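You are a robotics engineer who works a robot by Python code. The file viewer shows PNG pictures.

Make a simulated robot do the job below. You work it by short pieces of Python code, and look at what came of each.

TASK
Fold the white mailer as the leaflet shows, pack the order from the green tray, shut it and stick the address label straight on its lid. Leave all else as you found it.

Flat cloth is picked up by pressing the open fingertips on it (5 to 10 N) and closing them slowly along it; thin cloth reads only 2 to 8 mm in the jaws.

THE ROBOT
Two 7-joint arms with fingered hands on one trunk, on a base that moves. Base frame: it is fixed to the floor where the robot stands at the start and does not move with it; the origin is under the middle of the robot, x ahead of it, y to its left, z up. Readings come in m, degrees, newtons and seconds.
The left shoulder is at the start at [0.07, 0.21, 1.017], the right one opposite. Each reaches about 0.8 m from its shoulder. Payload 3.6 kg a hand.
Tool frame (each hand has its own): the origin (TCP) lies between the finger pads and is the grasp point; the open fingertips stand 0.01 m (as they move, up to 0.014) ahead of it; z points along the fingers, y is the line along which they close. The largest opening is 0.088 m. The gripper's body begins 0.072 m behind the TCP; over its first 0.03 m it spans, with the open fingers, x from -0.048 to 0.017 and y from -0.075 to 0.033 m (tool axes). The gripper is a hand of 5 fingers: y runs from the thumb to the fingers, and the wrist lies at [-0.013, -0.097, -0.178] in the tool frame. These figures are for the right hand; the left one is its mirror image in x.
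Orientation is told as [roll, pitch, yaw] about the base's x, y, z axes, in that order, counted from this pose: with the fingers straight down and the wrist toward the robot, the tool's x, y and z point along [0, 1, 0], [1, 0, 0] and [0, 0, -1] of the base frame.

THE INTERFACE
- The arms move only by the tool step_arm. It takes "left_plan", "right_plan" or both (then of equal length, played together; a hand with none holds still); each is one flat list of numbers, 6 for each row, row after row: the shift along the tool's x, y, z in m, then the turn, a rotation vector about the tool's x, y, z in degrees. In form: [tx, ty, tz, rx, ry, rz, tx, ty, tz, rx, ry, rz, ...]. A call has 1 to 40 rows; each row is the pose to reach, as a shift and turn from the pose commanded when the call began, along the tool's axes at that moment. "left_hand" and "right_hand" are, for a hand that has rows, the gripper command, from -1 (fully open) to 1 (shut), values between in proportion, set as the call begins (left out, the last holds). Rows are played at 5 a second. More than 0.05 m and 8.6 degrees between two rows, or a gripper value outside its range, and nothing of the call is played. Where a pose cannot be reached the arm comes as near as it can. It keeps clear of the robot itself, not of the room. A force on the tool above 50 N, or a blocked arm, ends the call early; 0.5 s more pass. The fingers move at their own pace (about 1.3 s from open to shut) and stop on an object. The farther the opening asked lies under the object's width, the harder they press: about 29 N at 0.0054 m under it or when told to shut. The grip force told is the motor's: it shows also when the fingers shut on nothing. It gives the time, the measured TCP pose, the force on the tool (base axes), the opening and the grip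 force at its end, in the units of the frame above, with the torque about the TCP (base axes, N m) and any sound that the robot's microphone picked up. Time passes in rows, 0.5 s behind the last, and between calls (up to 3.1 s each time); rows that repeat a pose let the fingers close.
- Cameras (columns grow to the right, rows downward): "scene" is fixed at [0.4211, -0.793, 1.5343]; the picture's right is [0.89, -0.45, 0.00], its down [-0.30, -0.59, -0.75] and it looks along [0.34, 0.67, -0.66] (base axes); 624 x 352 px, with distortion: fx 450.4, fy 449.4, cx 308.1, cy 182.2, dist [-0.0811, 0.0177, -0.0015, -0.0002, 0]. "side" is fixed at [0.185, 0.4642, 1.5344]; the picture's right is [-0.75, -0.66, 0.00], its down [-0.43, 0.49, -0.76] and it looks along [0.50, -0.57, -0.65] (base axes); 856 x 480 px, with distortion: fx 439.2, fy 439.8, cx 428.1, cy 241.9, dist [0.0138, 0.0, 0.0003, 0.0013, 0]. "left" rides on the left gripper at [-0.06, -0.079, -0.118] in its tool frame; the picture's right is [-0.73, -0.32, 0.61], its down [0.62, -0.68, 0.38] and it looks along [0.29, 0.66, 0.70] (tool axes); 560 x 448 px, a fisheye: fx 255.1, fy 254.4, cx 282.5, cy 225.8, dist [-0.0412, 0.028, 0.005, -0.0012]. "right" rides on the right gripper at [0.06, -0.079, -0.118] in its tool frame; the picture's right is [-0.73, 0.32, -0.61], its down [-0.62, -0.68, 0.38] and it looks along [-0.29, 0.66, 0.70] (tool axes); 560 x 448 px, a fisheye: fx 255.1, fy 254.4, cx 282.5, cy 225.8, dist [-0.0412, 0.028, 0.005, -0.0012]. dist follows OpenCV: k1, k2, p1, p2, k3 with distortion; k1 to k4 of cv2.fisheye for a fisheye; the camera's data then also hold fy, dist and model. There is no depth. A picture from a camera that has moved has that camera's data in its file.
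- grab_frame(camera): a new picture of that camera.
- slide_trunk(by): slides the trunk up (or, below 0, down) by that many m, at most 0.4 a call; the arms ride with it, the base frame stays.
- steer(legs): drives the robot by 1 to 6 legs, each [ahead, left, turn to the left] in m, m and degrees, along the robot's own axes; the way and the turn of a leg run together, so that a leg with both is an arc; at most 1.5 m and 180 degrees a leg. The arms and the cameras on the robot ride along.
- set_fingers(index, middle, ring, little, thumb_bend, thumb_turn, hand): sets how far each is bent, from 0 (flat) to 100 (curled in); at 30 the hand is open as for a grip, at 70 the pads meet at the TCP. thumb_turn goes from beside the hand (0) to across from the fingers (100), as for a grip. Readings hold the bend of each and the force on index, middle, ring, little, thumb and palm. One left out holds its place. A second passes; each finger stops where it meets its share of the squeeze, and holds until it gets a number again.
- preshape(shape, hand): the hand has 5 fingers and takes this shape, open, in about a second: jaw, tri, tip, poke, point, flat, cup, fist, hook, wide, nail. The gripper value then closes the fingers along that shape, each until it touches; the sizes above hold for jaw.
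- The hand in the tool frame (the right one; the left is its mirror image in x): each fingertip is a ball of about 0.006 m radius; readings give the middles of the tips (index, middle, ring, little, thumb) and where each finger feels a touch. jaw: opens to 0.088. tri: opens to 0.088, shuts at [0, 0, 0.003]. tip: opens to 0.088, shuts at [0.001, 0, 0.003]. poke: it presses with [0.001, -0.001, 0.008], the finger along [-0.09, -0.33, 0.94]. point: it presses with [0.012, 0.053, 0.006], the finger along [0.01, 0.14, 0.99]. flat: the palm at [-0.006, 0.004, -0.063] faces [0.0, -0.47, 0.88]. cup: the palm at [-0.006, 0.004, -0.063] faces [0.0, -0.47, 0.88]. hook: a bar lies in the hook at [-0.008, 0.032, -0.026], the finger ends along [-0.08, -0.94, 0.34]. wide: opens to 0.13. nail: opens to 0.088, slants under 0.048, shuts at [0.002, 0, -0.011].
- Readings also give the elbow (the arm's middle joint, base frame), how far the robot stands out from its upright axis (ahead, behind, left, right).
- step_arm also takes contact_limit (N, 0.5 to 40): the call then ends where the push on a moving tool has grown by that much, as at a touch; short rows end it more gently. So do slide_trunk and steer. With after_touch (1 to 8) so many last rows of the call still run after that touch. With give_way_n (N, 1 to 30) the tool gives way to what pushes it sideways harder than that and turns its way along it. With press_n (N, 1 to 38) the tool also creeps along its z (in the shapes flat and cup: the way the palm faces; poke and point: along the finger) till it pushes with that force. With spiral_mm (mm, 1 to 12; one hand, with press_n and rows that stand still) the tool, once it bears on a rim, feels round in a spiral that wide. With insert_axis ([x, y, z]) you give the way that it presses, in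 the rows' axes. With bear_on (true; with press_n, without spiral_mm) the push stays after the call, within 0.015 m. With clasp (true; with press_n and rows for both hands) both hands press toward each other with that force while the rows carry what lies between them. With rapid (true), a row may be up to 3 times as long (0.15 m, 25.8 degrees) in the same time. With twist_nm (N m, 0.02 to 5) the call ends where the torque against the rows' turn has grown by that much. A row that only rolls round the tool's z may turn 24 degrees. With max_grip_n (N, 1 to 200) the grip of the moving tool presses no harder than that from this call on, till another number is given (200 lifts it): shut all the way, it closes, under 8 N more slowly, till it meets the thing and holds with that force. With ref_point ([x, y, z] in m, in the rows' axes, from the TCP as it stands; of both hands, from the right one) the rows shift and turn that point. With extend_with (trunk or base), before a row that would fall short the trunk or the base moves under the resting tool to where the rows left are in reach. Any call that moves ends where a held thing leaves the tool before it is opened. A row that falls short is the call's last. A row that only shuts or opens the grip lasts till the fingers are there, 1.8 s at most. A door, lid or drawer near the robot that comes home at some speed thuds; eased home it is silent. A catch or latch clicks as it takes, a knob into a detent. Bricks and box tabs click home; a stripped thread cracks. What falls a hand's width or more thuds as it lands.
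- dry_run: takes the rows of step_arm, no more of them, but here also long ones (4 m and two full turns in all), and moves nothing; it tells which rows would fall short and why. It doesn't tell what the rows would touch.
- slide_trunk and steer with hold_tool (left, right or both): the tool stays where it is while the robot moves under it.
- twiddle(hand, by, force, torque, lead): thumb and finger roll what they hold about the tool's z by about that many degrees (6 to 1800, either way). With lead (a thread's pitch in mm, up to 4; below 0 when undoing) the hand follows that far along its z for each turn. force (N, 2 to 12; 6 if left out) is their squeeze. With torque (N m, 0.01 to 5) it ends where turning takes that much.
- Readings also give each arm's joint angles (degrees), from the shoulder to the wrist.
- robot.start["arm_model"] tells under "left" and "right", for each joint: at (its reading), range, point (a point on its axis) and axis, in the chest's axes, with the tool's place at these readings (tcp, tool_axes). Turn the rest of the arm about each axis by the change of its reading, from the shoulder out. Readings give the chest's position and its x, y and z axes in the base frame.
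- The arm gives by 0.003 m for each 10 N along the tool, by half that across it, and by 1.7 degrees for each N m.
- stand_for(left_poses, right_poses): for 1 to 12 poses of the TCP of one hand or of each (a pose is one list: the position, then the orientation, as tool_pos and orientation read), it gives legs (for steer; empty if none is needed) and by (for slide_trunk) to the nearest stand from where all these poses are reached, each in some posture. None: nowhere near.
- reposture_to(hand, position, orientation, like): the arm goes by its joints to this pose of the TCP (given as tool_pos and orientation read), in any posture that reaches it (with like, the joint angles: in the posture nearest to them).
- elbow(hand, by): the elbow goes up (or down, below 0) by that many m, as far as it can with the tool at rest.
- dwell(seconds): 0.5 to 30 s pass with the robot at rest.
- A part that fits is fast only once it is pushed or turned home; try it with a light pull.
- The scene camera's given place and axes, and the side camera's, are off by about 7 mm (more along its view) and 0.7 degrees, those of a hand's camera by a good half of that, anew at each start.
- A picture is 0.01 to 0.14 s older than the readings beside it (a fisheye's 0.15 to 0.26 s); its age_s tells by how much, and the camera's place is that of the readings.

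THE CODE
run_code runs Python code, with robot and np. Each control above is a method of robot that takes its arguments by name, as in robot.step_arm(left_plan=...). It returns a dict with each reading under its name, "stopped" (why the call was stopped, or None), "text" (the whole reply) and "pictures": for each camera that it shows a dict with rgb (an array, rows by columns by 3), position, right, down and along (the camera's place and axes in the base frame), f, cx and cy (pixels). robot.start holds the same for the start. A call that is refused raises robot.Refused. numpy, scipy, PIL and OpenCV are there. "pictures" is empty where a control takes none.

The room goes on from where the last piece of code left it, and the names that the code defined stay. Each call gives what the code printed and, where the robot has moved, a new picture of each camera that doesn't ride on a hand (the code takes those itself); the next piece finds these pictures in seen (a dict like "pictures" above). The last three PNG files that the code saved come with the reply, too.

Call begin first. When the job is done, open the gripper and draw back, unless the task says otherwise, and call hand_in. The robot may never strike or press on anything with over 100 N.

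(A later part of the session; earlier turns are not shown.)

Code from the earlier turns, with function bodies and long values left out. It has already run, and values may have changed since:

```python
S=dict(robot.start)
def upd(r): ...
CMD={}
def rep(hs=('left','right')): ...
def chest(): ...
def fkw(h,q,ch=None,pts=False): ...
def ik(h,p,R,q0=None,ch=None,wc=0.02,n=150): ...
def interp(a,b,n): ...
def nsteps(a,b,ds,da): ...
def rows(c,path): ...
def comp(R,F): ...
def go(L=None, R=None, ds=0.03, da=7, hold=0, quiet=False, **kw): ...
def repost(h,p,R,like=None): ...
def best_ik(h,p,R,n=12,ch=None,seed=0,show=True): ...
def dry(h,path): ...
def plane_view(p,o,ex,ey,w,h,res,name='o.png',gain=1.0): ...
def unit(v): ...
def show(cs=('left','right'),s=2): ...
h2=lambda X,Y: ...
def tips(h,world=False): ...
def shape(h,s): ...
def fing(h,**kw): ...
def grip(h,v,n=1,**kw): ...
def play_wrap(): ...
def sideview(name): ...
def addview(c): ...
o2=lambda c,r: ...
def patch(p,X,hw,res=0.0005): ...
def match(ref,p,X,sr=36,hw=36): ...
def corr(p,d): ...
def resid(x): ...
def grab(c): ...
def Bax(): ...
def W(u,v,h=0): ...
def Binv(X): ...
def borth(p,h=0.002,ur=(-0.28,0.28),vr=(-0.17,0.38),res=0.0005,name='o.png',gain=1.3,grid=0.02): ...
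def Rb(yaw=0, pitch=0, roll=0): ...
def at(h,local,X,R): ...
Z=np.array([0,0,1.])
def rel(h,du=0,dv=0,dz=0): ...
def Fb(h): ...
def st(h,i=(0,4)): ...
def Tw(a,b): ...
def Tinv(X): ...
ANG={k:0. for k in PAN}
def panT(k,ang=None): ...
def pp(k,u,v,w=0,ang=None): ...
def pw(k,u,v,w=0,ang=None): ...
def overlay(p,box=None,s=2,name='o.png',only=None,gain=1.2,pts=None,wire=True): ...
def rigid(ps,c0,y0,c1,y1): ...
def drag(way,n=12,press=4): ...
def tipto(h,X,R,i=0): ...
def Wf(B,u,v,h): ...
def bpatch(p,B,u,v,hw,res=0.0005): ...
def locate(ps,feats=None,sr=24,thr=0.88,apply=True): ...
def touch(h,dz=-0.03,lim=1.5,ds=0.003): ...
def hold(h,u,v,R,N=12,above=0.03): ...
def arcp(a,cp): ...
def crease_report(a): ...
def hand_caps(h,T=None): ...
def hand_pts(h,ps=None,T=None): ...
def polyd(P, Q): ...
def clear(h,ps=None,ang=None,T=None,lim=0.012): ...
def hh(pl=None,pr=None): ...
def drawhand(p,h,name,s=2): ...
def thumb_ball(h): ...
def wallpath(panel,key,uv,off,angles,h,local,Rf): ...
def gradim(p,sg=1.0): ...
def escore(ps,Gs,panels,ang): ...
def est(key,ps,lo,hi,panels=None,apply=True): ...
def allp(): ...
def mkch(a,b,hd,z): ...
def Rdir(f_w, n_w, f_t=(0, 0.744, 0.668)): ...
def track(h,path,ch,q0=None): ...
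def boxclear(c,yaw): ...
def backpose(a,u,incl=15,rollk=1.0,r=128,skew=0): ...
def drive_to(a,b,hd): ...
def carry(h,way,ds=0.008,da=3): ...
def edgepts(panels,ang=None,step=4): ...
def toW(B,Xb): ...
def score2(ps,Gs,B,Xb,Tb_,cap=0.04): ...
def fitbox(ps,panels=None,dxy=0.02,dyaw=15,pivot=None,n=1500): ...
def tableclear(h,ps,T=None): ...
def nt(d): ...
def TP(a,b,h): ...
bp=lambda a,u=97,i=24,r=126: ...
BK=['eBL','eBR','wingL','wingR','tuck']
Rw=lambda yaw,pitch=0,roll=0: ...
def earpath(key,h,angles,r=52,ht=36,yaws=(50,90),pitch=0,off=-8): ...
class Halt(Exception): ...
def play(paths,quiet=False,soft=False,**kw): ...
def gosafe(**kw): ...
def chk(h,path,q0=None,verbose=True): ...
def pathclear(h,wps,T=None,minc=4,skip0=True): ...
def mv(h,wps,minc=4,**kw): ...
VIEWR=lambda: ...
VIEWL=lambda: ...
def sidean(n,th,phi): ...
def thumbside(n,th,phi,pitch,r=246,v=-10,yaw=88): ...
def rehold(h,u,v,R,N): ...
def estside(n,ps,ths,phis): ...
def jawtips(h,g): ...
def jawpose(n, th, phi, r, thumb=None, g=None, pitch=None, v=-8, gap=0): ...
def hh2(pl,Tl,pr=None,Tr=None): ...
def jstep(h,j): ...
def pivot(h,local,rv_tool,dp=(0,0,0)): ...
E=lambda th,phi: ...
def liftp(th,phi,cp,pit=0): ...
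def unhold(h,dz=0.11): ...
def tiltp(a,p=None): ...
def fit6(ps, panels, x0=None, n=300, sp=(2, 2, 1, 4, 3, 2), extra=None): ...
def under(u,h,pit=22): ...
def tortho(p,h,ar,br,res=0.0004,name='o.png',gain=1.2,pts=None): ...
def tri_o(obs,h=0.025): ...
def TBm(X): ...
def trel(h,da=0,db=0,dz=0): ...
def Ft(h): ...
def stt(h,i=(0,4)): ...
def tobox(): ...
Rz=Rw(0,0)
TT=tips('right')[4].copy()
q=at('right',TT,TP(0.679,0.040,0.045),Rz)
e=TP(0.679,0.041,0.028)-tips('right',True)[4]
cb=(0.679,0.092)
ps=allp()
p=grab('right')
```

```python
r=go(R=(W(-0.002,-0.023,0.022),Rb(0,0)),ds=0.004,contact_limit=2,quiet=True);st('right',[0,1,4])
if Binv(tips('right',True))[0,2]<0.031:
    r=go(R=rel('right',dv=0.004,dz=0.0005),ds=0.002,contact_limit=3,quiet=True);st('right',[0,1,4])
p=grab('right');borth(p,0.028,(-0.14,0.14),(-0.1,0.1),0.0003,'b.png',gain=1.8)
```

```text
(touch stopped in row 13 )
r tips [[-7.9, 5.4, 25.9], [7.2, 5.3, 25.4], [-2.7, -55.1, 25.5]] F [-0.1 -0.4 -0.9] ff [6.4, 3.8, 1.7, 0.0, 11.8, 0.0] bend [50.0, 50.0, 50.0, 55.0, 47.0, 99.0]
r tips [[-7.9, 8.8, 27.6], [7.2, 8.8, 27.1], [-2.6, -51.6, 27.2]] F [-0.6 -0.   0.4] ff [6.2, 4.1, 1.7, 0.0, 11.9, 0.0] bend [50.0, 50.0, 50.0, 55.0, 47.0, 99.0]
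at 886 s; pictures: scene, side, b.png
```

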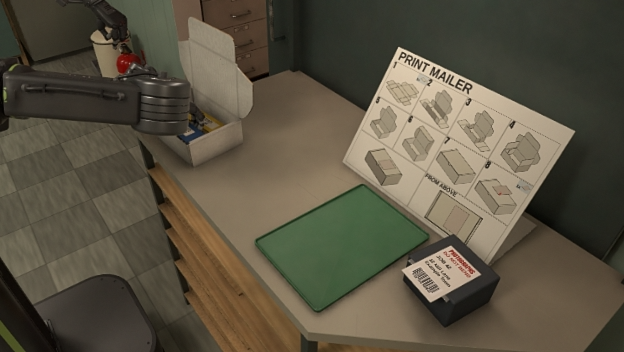

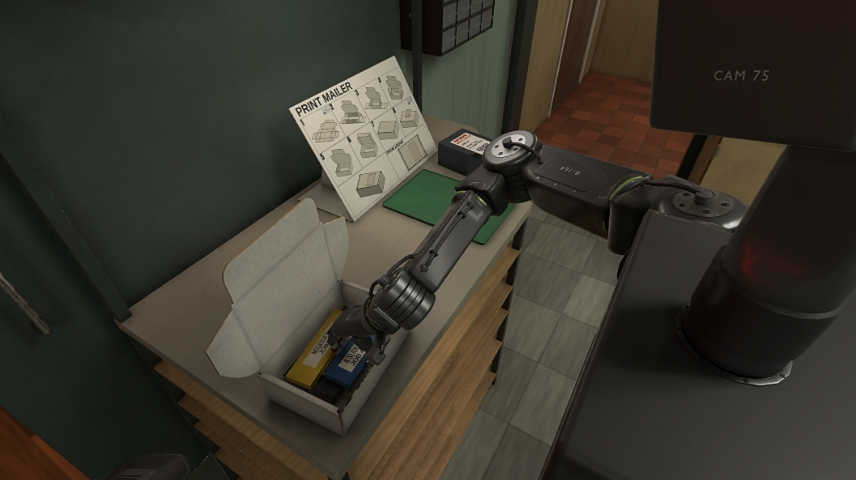

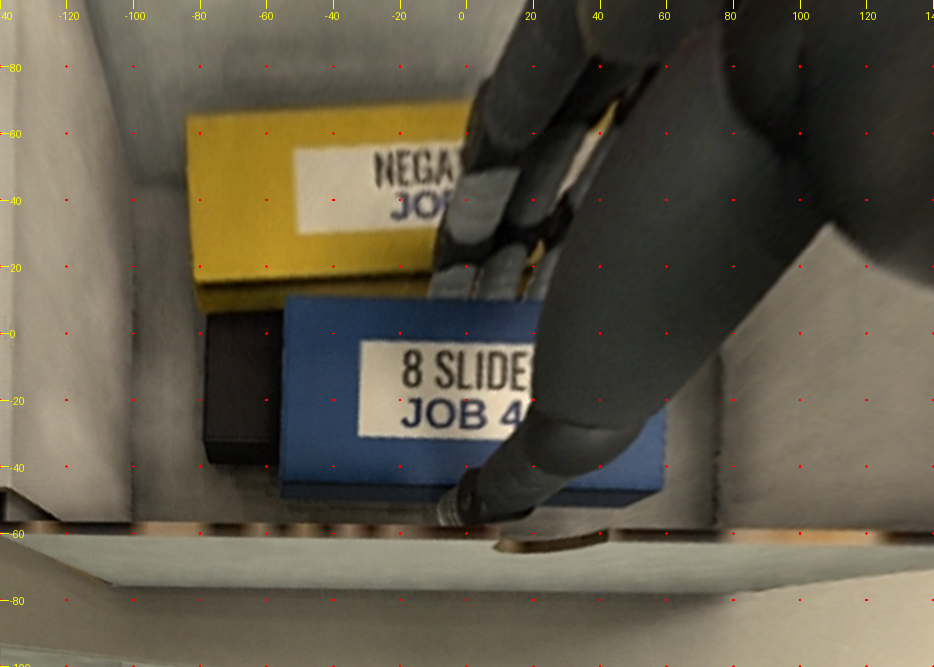

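```python
go(R=rel('right',dz=-0.0015),quiet=True,hold=1)
r=go(R=rel('right',dv=-0.002),right_hand=-0.28,hold=3,quiet=True,soft=True);st('right',[0,1,4])
go(R=rel('right',dz=0.022),ds=0.006,quiet=True,soft=True)
fing('right',index=88,middle=88,ring=88,little=88);upd(robot.dwell(seconds=1));st('right',[0,1,2,3,4])
r=go(R=rel('right',dz=-0.021),ds=0.004,contact_limit=2,quiet=True);st('right',[4])
r=go(R=rel('right',dv=0.017),ds=0.003,contact_limit=3,quiet=True);st('right',[4])
go(R=rel('right',dv=-0.005),quiet=True);go(R=rel('right',dz=0.09),quiet=True)
go(R=(W(0.08,0.0,0.13),Rb(20,0)),quiet=True)
p=grab('right');borth(p,0.029,(-0.14,0.14),(-0.1,0.1),0.0003,'b.png',gain=1.8)
```

```text
r tips [[-6.4, 11.9, 27.0], [7.9, 10.9, 26.9], [-0.0, -57.2, 26.7]] F [-0.8 -0.1  0.4] ff [0.0, 0.2, 0.0, 0.0, 0.0, 0.1] bend [46.0, 46.0, 47.0, 51.0, 43.0, 100.0]
r tips [[-6.9, -32.0, 64.0], [5.1, -29.9, 69.2], [17.2, -32.2, 70.9], [30.3, -18.9, 62.2], [-2.3, -56.1, 48.8]] F [ 0.1 -0.   0.4] ff [0.1, 0.0, 0.0, 0.0, 0.1, 0.1] bend [80.0, 82.0, 81.0, 72.0, 55.0, 99.0]
r tips [[-3.0, -57.2, 26.9]] F [ 0.2 -0.1  0.7] ff [0.0, 0.0, 0.1, 0.1, 0.1, 0.0] bend [86.0, 88.0, 88.0, 71.0, 39.0, 100.0]
r tips [[-2.9, -40.3, 26.7]] F [ 0.1 -0.8  0. ] ff [0.1, 0.0, 0.1, 0.0, 0.2, 0.0] bend [88.0, 88.0, 88.0, 71.0, 39.0, 100.0]
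at 898 s; pictures: scene, side, b.png
```

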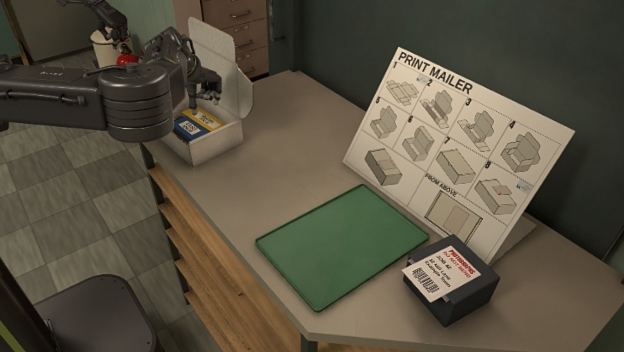

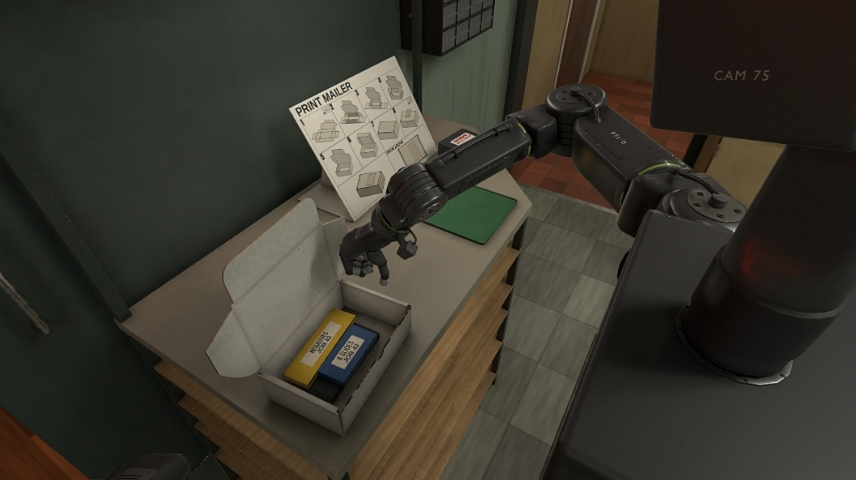

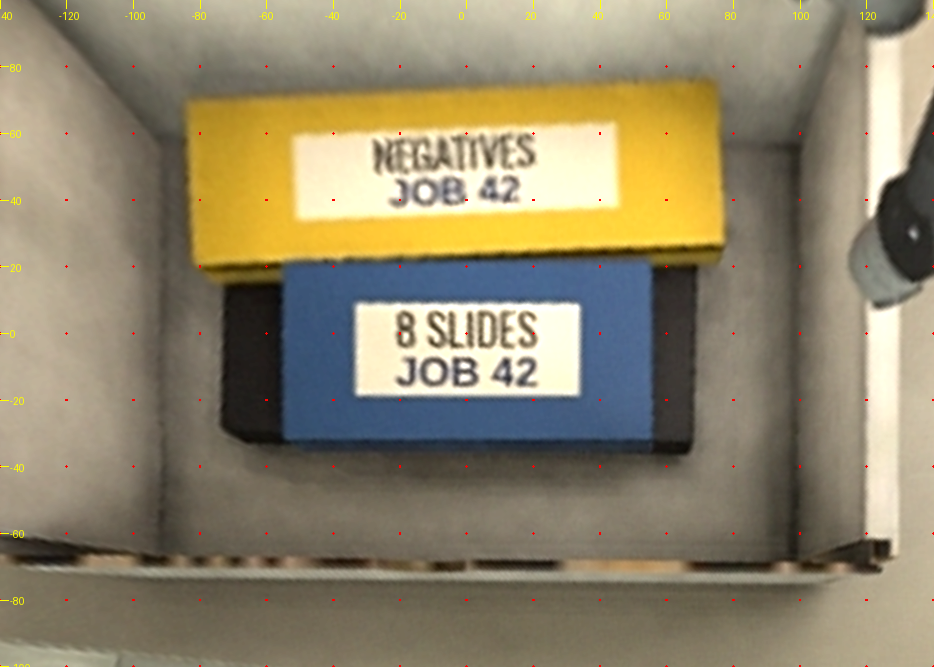

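```python
go(R=(W(0.22,-0.02,0.14),Rb(45,10)),quiet=True)
shape('right','point');fing('right',index=4);upd(robot.dwell(seconds=1));print(np.round(tips('right')*1000,1),S['right_bend']);PT_R=tips('right').copy()
rep()
```

```text
[[  9.3  76.6 -15.9]
 [ -7.6  -6.1 -47.3]
 [-21.5  -8.9 -53.3]
 [-31.   -8.4 -56.7]
 [ 15.5  25.9 -21.9]] [4.0, 100.0, 100.0, 100.0, 99.0, 87.0]
L p [0.475  0.5128 1.0129] o [-0.3, 5.0, -49.6] F [0.0, 0.5, 0.5] w 0.0 g 0.1 ff [0.0, 0.0, 0.0, 0.0, 0.0, 0.0] q [115, 76, -121, 119, -75, 52, 155]
R p [ 0.6413 -0.0033  0.997 ] o [-0.1, -9.9, 62.0] F [0.2, 0.2, -0.1] w 0.0373 g 0.1 ff [0.0, 0.0, 0.0, 0.0, 0.0, 0.0] q [88, 77, -98, 107, 112, -38, -36]
at 904 s; pictures: scene, side
```

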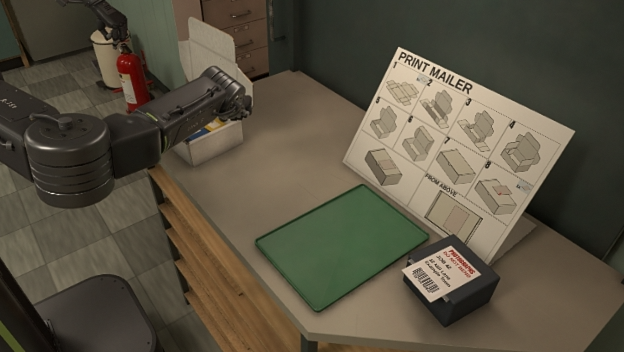

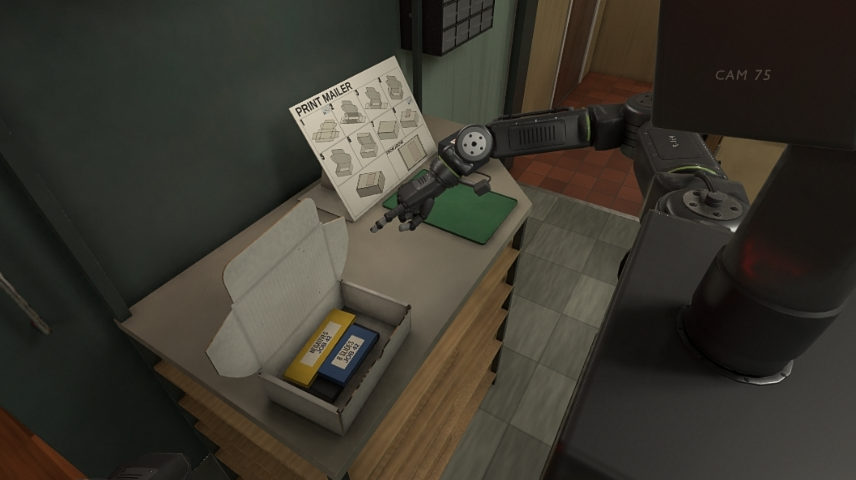

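```python
def wingpose(n,om,lam,fy,slope=12,d=45,s_=62,off=-7.5,rollup=0,T=None,back=None):
    s=1 if n=='R' else -1;h='right' if s>0 else 'left';an=dict(ANG);an['wing'+n]=om;an['lid']=lam
    if back is not None: an['back']=back
    U,V=Bax();t=np.radians(fy);sl=np.radians(slope)
    fh=V*np.cos(t)-s*U*np.sin(t);f=fh*np.cos(sl)-Z*np.sin(sl);nh=-s*U*np.cos(t)-V*np.sin(t)
    nn=nh*np.cos(np.radians(rollup))-Z*np.sin(np.radians(rollup))
    T=PT_R*[s,1,1] if T is None else T
    return at(h,T[0],pw('wing'+n,s*(104+d),141+s_,off,an),Rdir(f,nn)),an
WS=[(0,0,92),(10,6,86),(20,12,80),(35,17,72),(50,16,64),(65,13,56),(80,9,48),(95,5,42),(108,2,37),(120,0,33)]
def chest_at(a,b,z=None):
    c=Tw(a,b)+(np.array(S['chest position'][:2])-np.array(S['robot x, y, heading'][:2])) if 'chest position' in S else None
    return c
print([k for k in S if 'chest' in k or 'trunk' in k])
for ru in (0,30):
    WP=[wingpose('R',*w,rollup=ru) for w in WS]
    print(ru,[nt(clear('right',p,an,PT_R,lim=0.004)) for p,an in WP])
    o=chk('right',[w[0] for w in WP])
```

```text
['trunk travel left (down, up)', 'chest position', 'chest axes']
0 [{'wingR/i3': 0}, {'wingR/i3': 0}, {'wingR/i3': 0}, {'wingR/i3': 0}, {'wingR/i3': 0}, {'wingR/i3': 0}, {'wingR/i3': 0}, {'wingR/i3': 0}, {'wingR/i3': 0}, {'wingR/i3': 0}]
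    ([71, 33, -84, 19, 154, -80, -24], np.float64(76.7), 0)
    ([69, 31, -74, 12, 149, -81, -24], np.float64(106.0), 0)
    ([64, 43, -80, 40, 159, -81, -19], np.float64(55.0), 0)
    ([43, 50, -50, 64, 144, -81, -7], np.float64(3.8), 0)
    ([25, 50, -27, 79, 133, -73, 3], np.float64(0.0), 7)
    ([13, 47, -14, 91, 123, -65, 11], np.float64(0.0), 16)
    ([5, 43, -7, 101, 113, -56, 20], np.float64(0.0), 25)
    ([1, 40, -6, 108, 104, -49, 28], np.float64(0.0), 32)
    ([-1, 39, -7, 113, 96, -42, 36], np.float64(0.0), 31)
    ([-1, 39, -10, 116, 87, -36, 45], np.float64(0.0), 28)
30 [{'wingR/i3': 0, 'wingR/i2': 4}, {'wingR/i3': 0}, {'wingR/i3': 0}, {'wingR/i3': 0}, {'wingR/i3': 0}, {'wingR/i3': 0}, {'wingR/i3': 0}, {'wingR/i3': 0}, {'wingR/i3': 0}, {'wingR/i3': 0}]
    ([72, 32, -84, 21, 150, -81, -54], np.float64(51.2), 0)
    ([69, 33, -77, 19, 146, -81, -52], np.float64(74.7), 0)
    ([66, 40, -83, 34, 156, -81, -49], np.float64(50.7), 0)
    ([46, 49, -51, 61, 139, -81, -35], np.float64(1.1), 0)
    ([30, 51, -32, 76, 130, -72, -26], np.float64(0.0), 9)
    ([17, 49, -19, 89, 121, -63, -16], np.float64(0.0), 18)
    ([8, 46, -12, 100, 111, -54, -6], np.float64(0.0), 26)
    ([3, 44, -10, 107, 102, -47, 3], np.float64(0.0), 33)
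    ([2, 44, -11, 112, 93, -40, 12], np.float64(0.0), 32)
    ([2, 44, -15, 115, 83, -35, 23], np.float64(0.0), 29)
at 904 s; pictures: none, as the robot has not moved
```

```python
def ch_at(a,b,dz=0):
    c,C=chest();cur=np.array(S['robot x, y, heading'][:2]);return (c+np.r_[Tw(a,b)-cur,dz],C)
WS=[(0,0,76,-11),(10,6,74,-9),(20,12,72,-8),(35,17,68,-7.5),(50,16,62,-7.5),(65,13,56,-7.5),(80,9,48,-7.5),(95,5,42,-7.5),(108,2,37,-7.5),(120,0,33,-7.5)]
def wpath(n,WS=WS,**k): return [wingpose(n,om,lam,fy,off=off,**k) for om,lam,fy,off in WS]
WP=wpath('R',rollup=15);print([nt(clear('right',p,an,PT_R,lim=0.004)) for p,an in WP])
HL=(W(-0.015,-0.008,0.037),Rb(-50,15));print(clear('left',HL,sidean('R',90,178)|{'lid':25},lim=0.03),[hh2(HL,None,w[0],PT_R)[0] for w in WP])
for a in (0.16,0.22,0.28,0.34):
  for dz in (0,):
    ch=ch_at(a,-0.372,dz);r=track('right',[w[0] for w in WP],ch);l=track('left',[HL],ch)
    print(a,dz,'R',round(r[0],4),round(r[1],2),np.round(r[2][0]),np.round(r[2][-1]),'L',l and (round(l[0],4),round(l[1],2),np.round(l[2][0])))
```

```text
[{'wingR/i3': 3, 'wingR/i2': 4}, {'wingR/i3': 1}, {'wingR/i3': 0}, {'wingR/i3': 0}, {'wingR/i3': 0}, {'wingR/i3': 0}, {'wingR/i3': 0}, {'wingR/i3': 0}, {'wingR/i3': 0}, {'wingR/i3': 0}]
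{'base/i3': 26, 'front/t1': 28, 'lid/palm': 28, 'table/i3': 28} [172, 164, 156, 146, 137, 127, 117, 103, 90, 78]
0.16 0 R 0.0001 0.95 [  74.   43. -103.   53.   -5.   77.  143.] [ 23.  59. -52. 121.  43. -10.  88.] L (np.float64(0.0), np.float64(0.61), array([ 46.,  39., -74., 116.,  24., -48.,  39.]))
0.22 0 R 0.0001 0.84 [  76.   40. -106.   61.   -3.   68.  144.] [ 19.  45. -47. 121.  34. -22.  88.] L (np.float64(0.0), np.float64(0.65), array([ 39.,  49., -65., 119.,  32., -43.,  29.]))
0.28 0 R 0.0 0.84 [  77.   35. -108.   65.    0.   60.  144.] [ 18.  31. -46. 119.  27. -31.  87.] L (np.float64(0.0), np.float64(0.65), array([ 30.,  57., -55., 119.,  43., -38.,  16.]))
0.34 0 R 0.0 0.83 [  79.   29. -111.   65.    4.   53.  143.] [ 18.  19. -48. 115.  19. -36.  87.] L (np.float64(0.0), np.float64(0.62), array([ 49.,  70., -78., 117.,  52., -22.,  16.]))
at 904 s; pictures: none, as the robot has not moved
```

```python
pl=(TP(-0.17,0.05,0.22),Rw(-45,15));o=best_ik('left',*pl)
go(L=(CMD['left'][0]+0.06*Z,CMD['left'][1]),quiet=True)
repost('left',*pl,like=[50,75,-70,115,60,-25,5])
drive_to(0.22,-0.374,10.9)
WP=wpath('R',rollup=15)
U,V=Bax();pa=(WP[0][0][0]+0.07*U+0.012*V,WP[0][0][1])
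print(TBm(pa[0]),TBm(pa[0]+pa[1]@[-0.013,-0.097,-0.178]));o=best_ik('right',*pa)
```

```text
left 0.75 [ 51.  93. -51. 126. 106. -38. -18.] [0.0881 0.7045 1.2236]
left 0.75 [ 83.  92. -82. 126. 104. -40. -17.] [0.0881 0.7047 1.215 ]
left 0.75 [ 73.  93. -72. 126. 105. -40. -17.] [0.0881 0.7046 1.2172]
left 0.75 [ 55.  93. -54. 126. 105. -39. -18.] [0.0881 0.7045 1.2223]
None
L p [0.4759 0.5291 1.0727] o [0.1, -15.1, -33.9] F [-0.5, -0.4, -1.0] w 0.0 g 0.1 ff [0.0, 0.1, 0.1, 0.1, 0.1, 0.1] q [83, 93, -82, 126, 104, -40, -18]
None [0.1414, 0.0679, 10.5] [ 0.2189 -0.3656]
[[409.9 174.1 116. ]] [[603.4 217.3 160.2]]
at 910 s; pictures: scene, side
```

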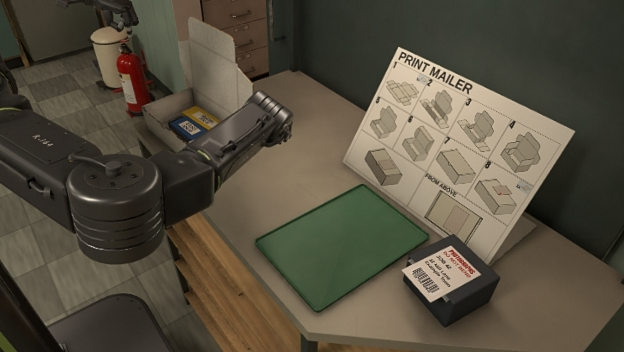

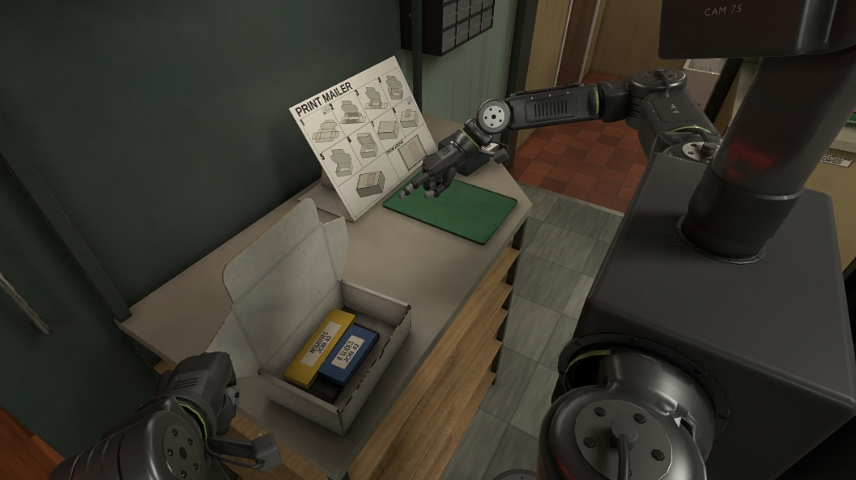

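```python
ps=allp();FP=['eFR','front','wingR','tuck','wingL','inR','inL','sideR','sideL'];fitbox(ps,FP,dxy=0.003,dyaw=1.5,n=100)
def holdp(h,u,v,R,N,h0=0.05):
    k=h[0].upper();mv(h,[(W(u,v,0.125),R),(W(u,v,h0),R)]);touch(h,-0.025)
    play({h:[CMD[h]]*7},press_n=N,bear_on=True,quiet=True);st(h,[0])
mv('left',[(W(-0.10,-0.04,0.16),Rb(-50,15))])
holdp('left',-0.012,-0.006,Rb(-50,15),14)
WP=wpath('R',rollup=15);U,V=Bax()
pa=(WP[0][0][0]+0.028*U+0.006*V,WP[0][0][1]);pb=(WP[-1][0][0]+0.17*U+0.02*Z,WP[-1][0][1]);pc=(WP[4][0][0]+0.08*U+0.01*Z,WP[4][0][1])
chk('right',[pb,pc,pa]+[w[0] for w in WP[:3]]);best_ik('right',*pa)
dry('right',[pb,pc,pa]+[w[0] for w in WP]);
```

```text
fitbox [np.float64(22.4), np.float64(22.4), np.float64(22.4), np.float64(22.4), np.float64(22.4)] shift [0.3 2.6] dyaw -0.6 -> table [0.1592 0.11  ] 16.6
(touch stopped in row 6 ()
l tips [[-12.2, -11.3, 34.8]] F [ 0.3 -2.8 14.7] ff [13.4, 0.1, 0.1, 0.0, 0.0, 0.0] bend [71.0, 93.0, 95.0, 96.0, 100.0, 100.0]
    ([6, 63, -24, 114, 116, -21, 18], np.float64(0.0), 30)
    ([21, 47, -24, 89, 124, -66, -3], np.float64(0.0), 15)
    ([52, 35, -52, 54, 134, -81, -18], np.float64(0.4), 0)
    ([49, 34, -49, 60, 131, -77, -14], np.float64(0.0), 3)
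    ([43, 38, -45, 70, 129, -73, -10], np.float64(0.0), 8)
    ([37, 40, -41, 77, 126, -70, -7], np.float64(0.0), 11)
right 0.9 [  75.   39. -104.   54.   -4.   73.  144.] [ 0.5156 -0.2485  1.1391]
right 0.9 [  75.   39. -104.   54.   -4.   73.  144.] [ 0.5156 -0.2485  1.1391]
right 0.9 [  75.   39. -104.   54.   -4.   73.  144.] [ 0.5156 -0.2485  1.1391]
right 0.9 [  75.   39. -104.   54.   -4.   73.  144.] [ 0.5158 -0.2483  1.1393]
DRY every row is in reach
right fingertips at the last pose, as now bent (base frame): [[0.66, 0.146, 0.986], [0.584, 0.097, 0.98], [0.584, 0.087, 0.969], [0.585, 0.082, 0.961], [0.61, 0.133, 0.994]]
at 917 s; pictures: scene, side
```

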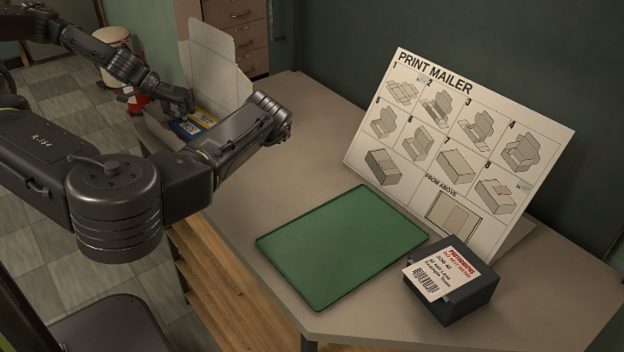

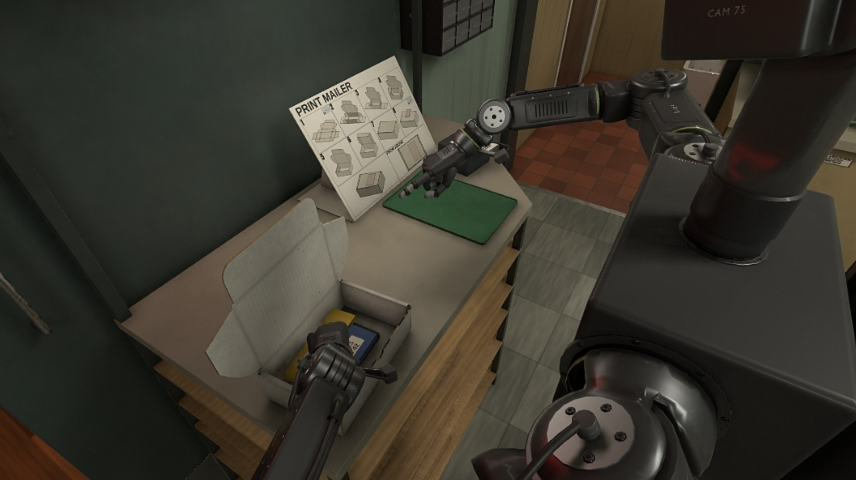

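```python
mv('right',[pb,pc,pa],ds=0.02);st('right',[0]);print(S['right_elbow'] if 'right_elbow' in S else '')
ps=allp();est('back',ps,82,90,BK)
WP=wpath('R',rollup=15)
overlay(ps[1],name='a.png',only=['wingR','lid','tuck'])
go(R=[w[0] for w in WP[:5]],ds=0.006,da=4,hold=1,quiet=True);st('right',[0]);st('left',[0])
ANG.update(WP[4][1]);ps=allp();overlay(ps[1],name='b.png',only=['wingR','lid','tuck']);overlay(ps[3],(180,150,460,430),4,'c.png',only=['wingR','lid','tuck','wingL'])
```

```text
r tips [[176.0, 99.7, 131.6]] F [-0.2  0.3  0.3] ff [0.0, 0.1, 0.1, 0.0, 0.0, 0.1] bend [4.0, 100.0, 100.0, 100.0, 99.0, 87.0]
[0.4904, -0.2513, 1.076]
back 86.0 score 25.7 next 82.0 0.0
r tips [[137.1, 37.0, 126.1]] F [ 2.3  3.2 -1.3] ff [2.8, 0.1, 0.0, 0.0, 0.1, 0.0] bend [3.0, 100.0, 100.0, 100.0, 99.0, 87.0]
l tips [[-10.2, -4.3, 37.3]] F [ 0.4  2.  14.9] ff [14.7, 0.1, 0.1, 0.1, 0.0, 0.0] bend [68.0, 93.0, 95.0, 96.0, 100.0, 100.0]
at 927 s; pictures: scene, side, a.png, b.png, c.png
```

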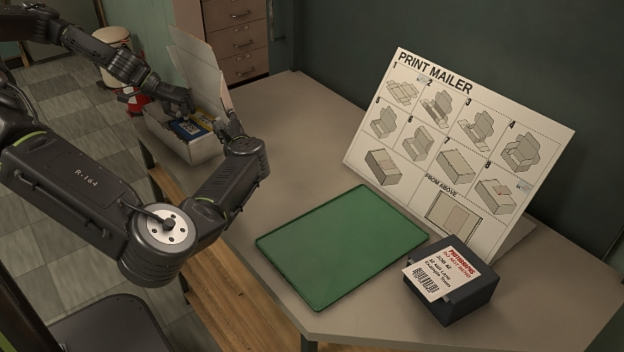

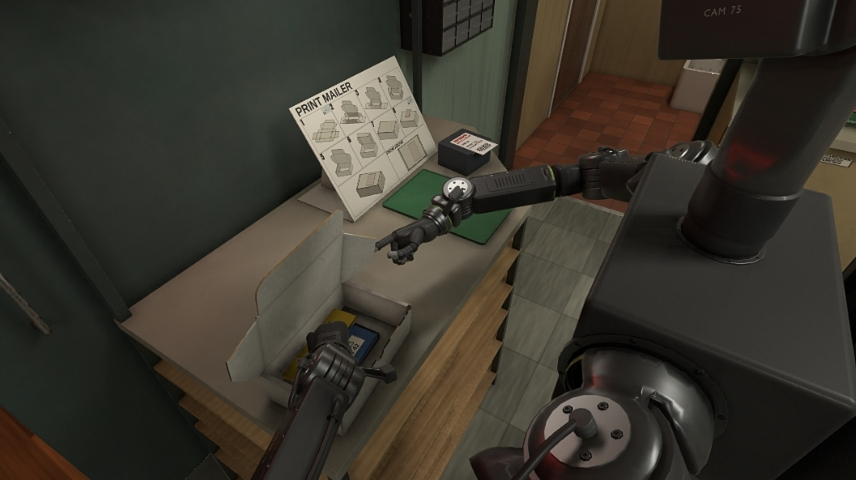

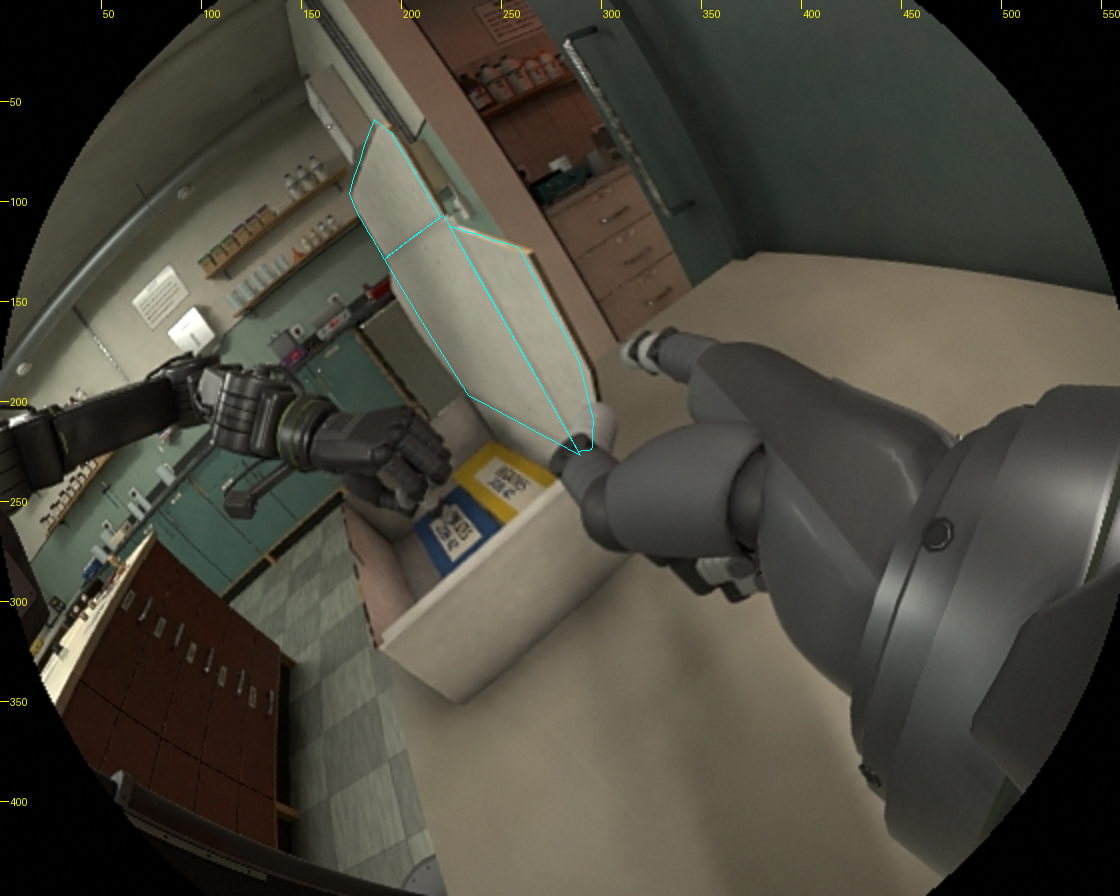

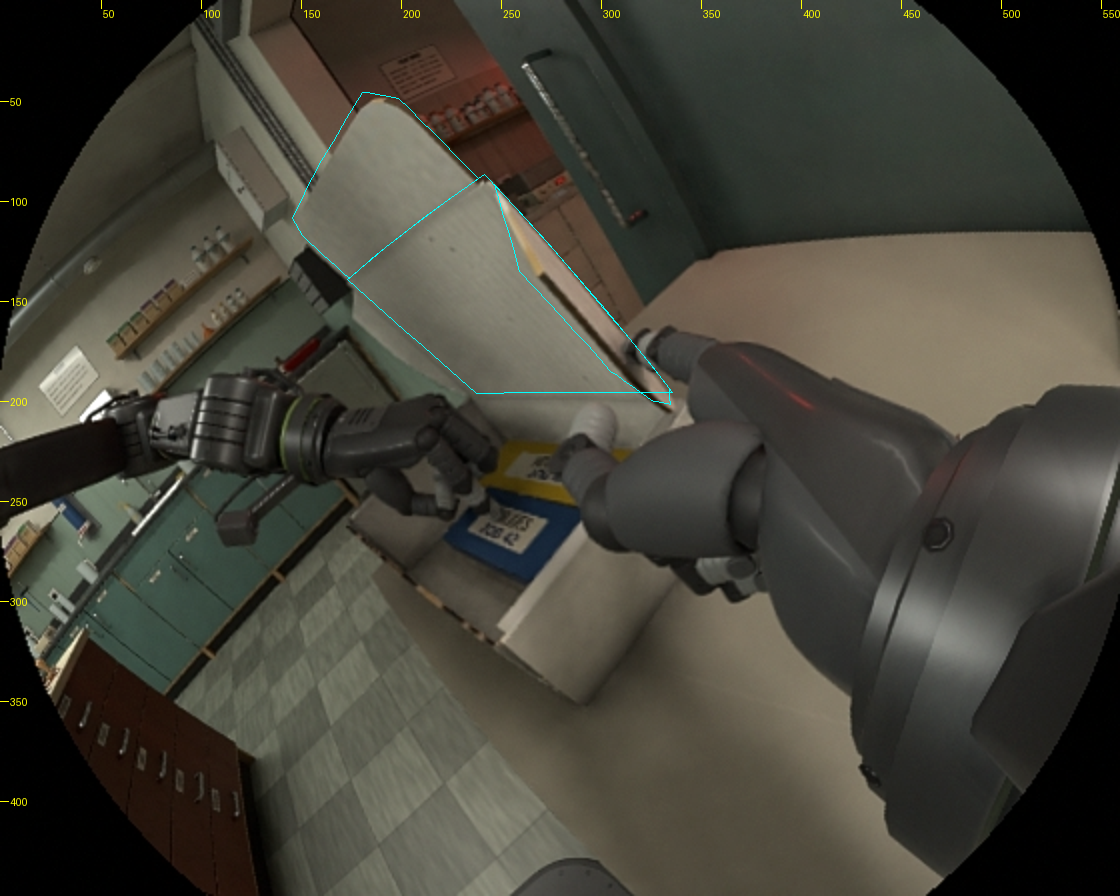

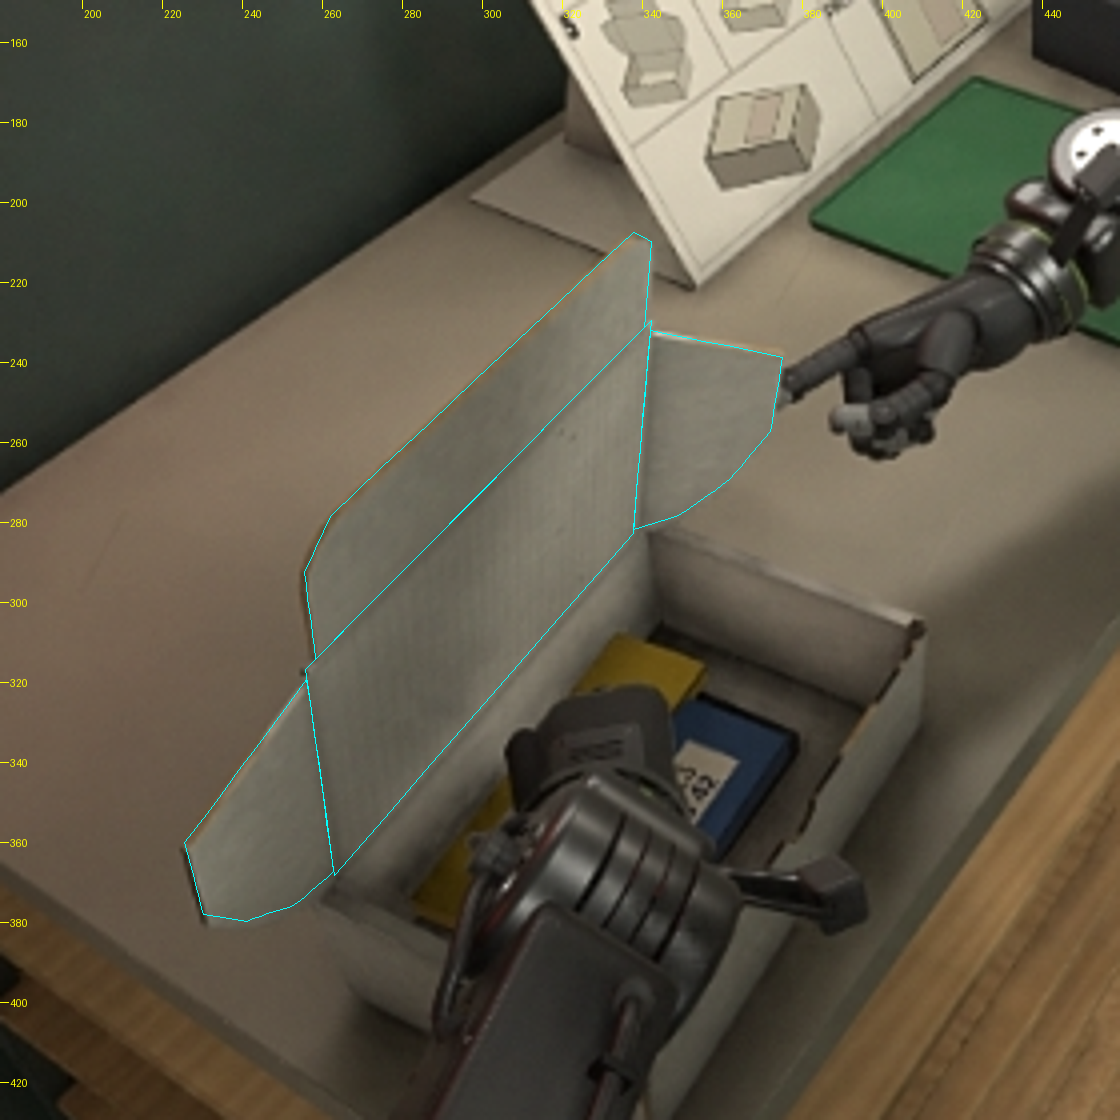

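```python
go(R=[w[0] for w in WP[5:]],ds=0.006,da=4,hold=2,quiet=True);st('right',[0]);st('left',[0])
ANG.update(WP[-1][1]);p=grab('right');overlay(p,name='a.png',only=['wingR','lid','tuck'])
bk=[wingpose('R',om,0,fy,rollup=15)[0] for om,fy in [(105,35),(90,38),(75,42),(60,45)]]
go(R=bk,ds=0.008,da=4,hold=1,quiet=True);st('right',[0])
ps=allp();est('lid',ps,-10,25,['tuck','wingL']);est('wingR',ps,50,120)
overlay(ps[1],name='b.png',only=['wingR','lid','tuck']);overlay(ps[3],(180,150,460,430),4,'c.png',only=['wingR','lid','tuck','wingL'])
```

```text
r tips [[88.5, 38.6, 134.2]] F [ 3.9 -0.1 -0.6] ff [2.7, 0.0, 0.0, 0.0, 0.1, 0.1] bend [4.0, 100.0, 100.0, 100.0, 99.0, 87.0]
l tips [[-10.7, -4.7, 37.3]] F [-0.4  1.5 15. ] ff [14.7, 0.0, 0.1, 0.0, 0.0, 0.1] bend [68.0, 93.0, 95.0, 96.0, 100.0, 100.0]
r tips [[130.8, 48.7, 134.6]] F [0.1 0.6 0.1] ff [0.0, 0.1, 0.1, 0.0, 0.1, 0.1] bend [2.0, 100.0, 100.0, 100.0, 99.0, 87.0]
lid 5.0 score 24.5 next -9.5 7.1
wingR 81.0 score 20.1 next 57.5 17.4
at 935 s; pictures: scene, side, a.png, b.png, c.png
```

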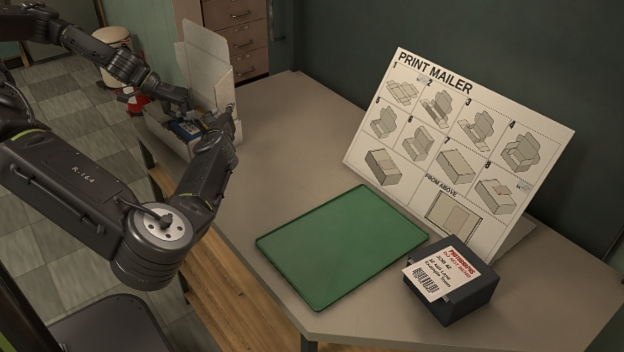

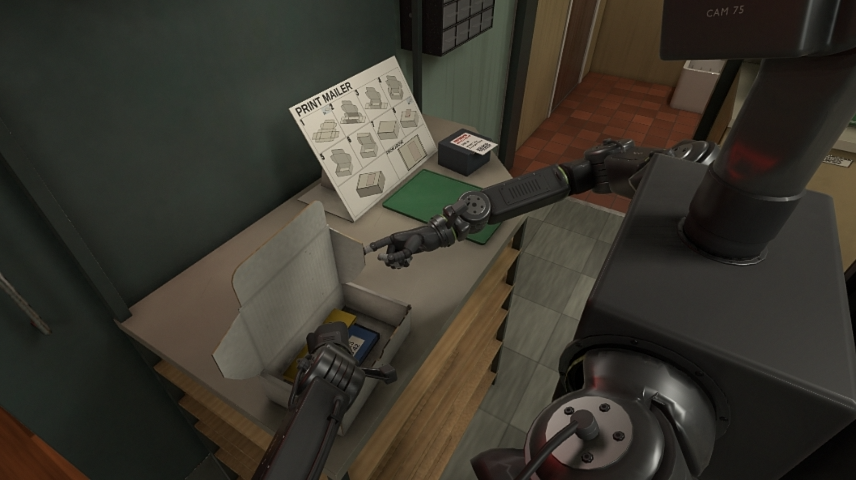

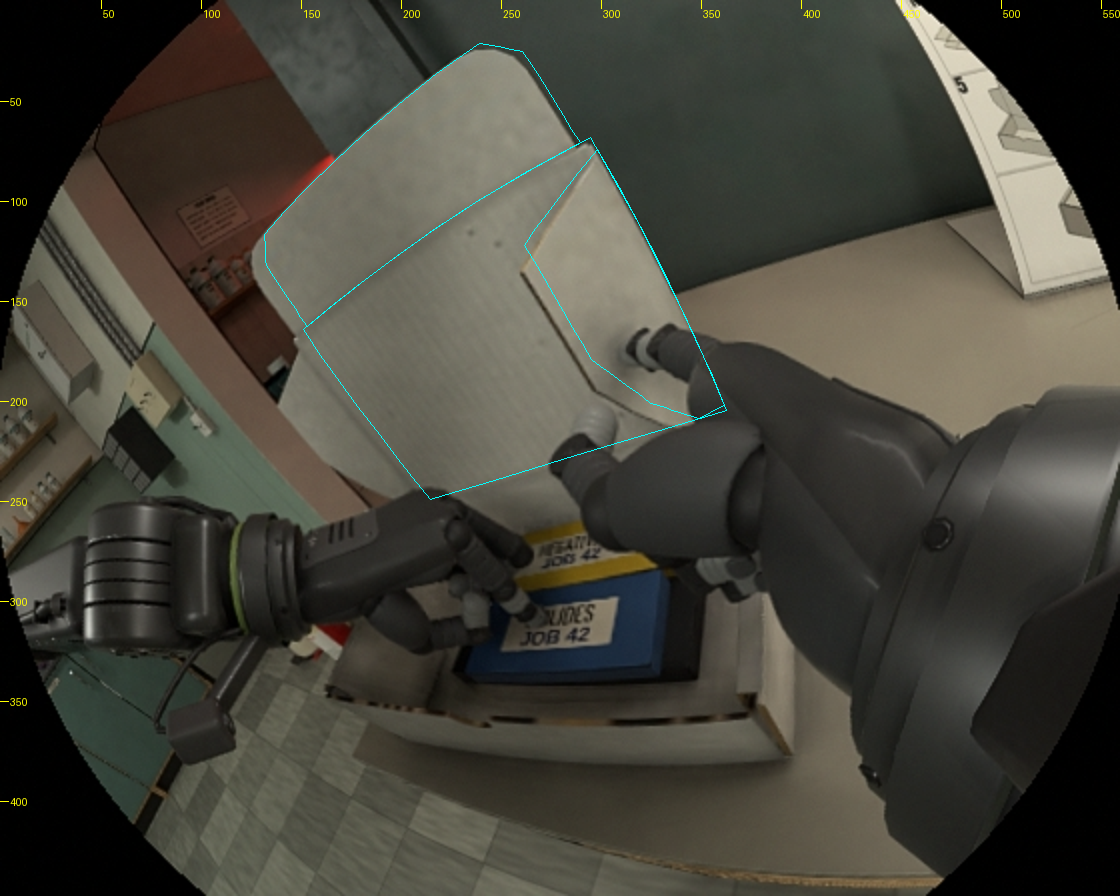

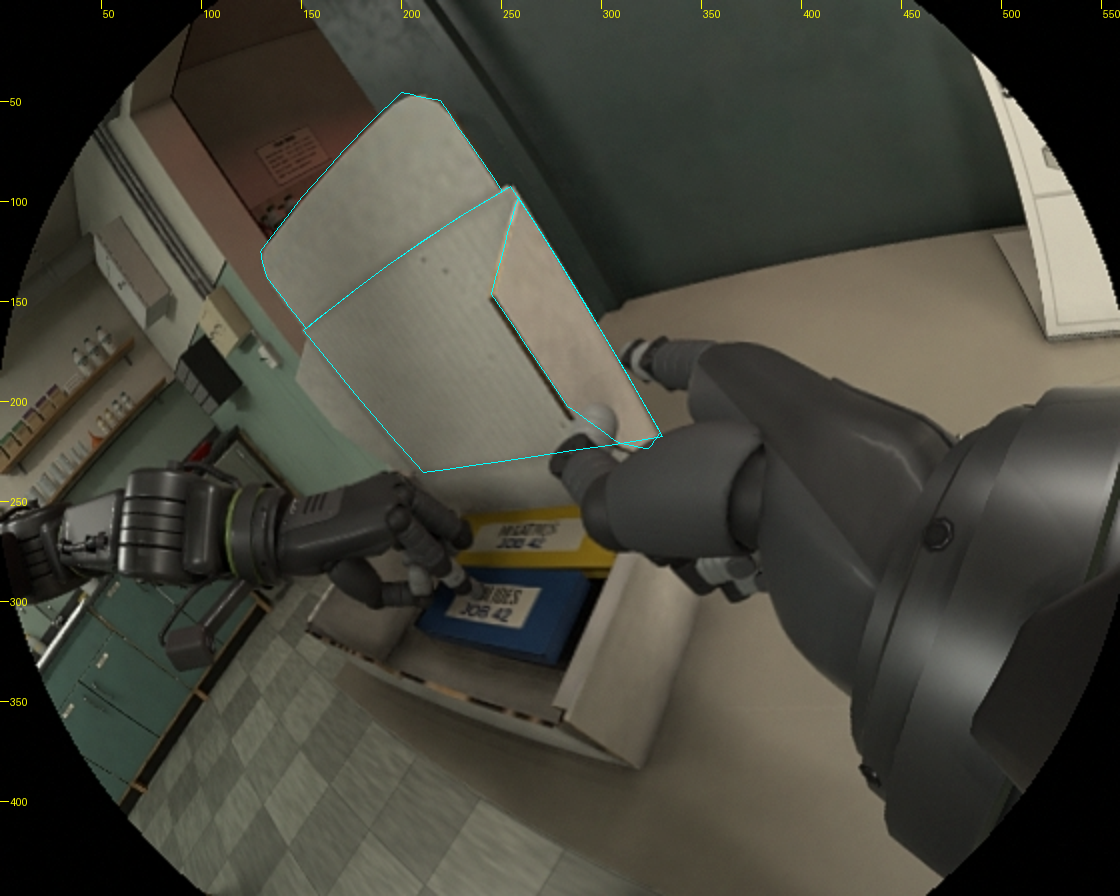

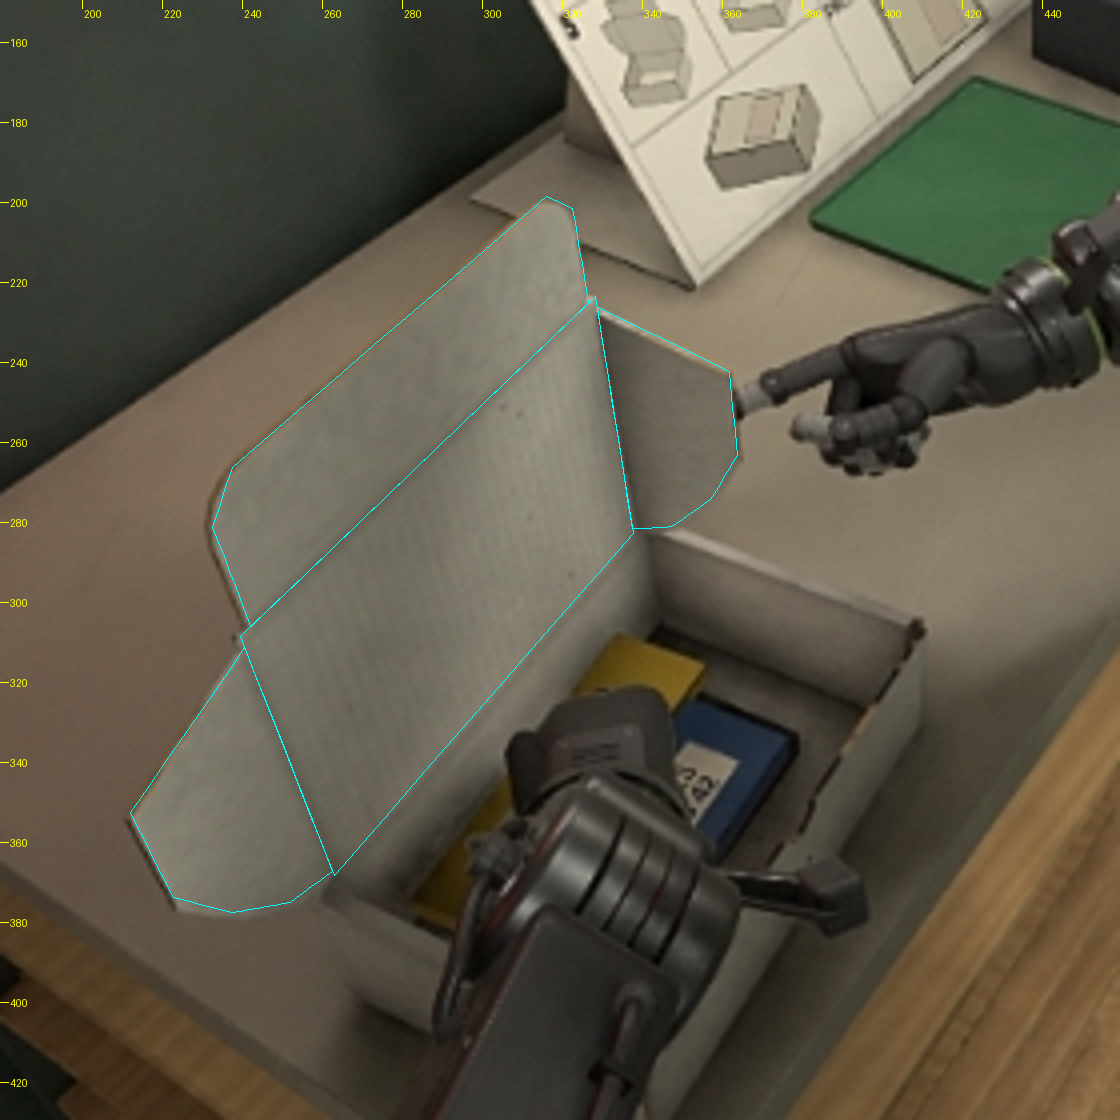

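```python
def wingpush(n,top,lam=3):
    h='right' if n=='R' else 'left';k=h[0].upper();s=1 if n=='R' else -1
    f=lambda om:wingpose(n,om,lam,np.interp(om,[60,90,120,135],[45,38,30,24]),rollup=15)
    fw=[f(om) for om in np.linspace(75,top,6)];print(nt(clear(h,fw[-1][0],fw[-1][1],lim=0.004)),hh2(*((None,None,fw[-1][0],None) if s>0 else (fw[-1][0],None,None,None))))
    go(**{k:[w[0] for w in fw]},ds=0.006,da=4,hold=2,quiet=True);st(h,[0])
    go(**{k:[f(om)[0] for om in (115,100,85,70,60)]},ds=0.008,da=4,hold=1,quiet=True)
    ps=allp();est('lid',ps,-10,25,['tuck']);est('wing'+n,ps,70,115);return ps
ps=wingpush('R',130)
overlay(ps[1],name='b.png',only=['wingR','lid','tuck']);overlay(ps[0],name='a.png',only=['wingR','lid','tuck'])
```

```text
{'wingR/i3': -1} (63, 'palm', 't2')
r tips [[85.6, 40.9, 134.8]] F [ 2.8  0.1 -0.2] ff [2.5, 0.0, 0.0, 0.1, 0.1, 0.0] bend [1.0, 100.0, 100.0, 100.0, 99.0, 87.0]
lid 4.5 score 29.5 next -9.5 8.3
wingR 89.5 score 22.1 next 95.0 17.4
at 943 s; pictures: scene, side, b.png, a.png
```

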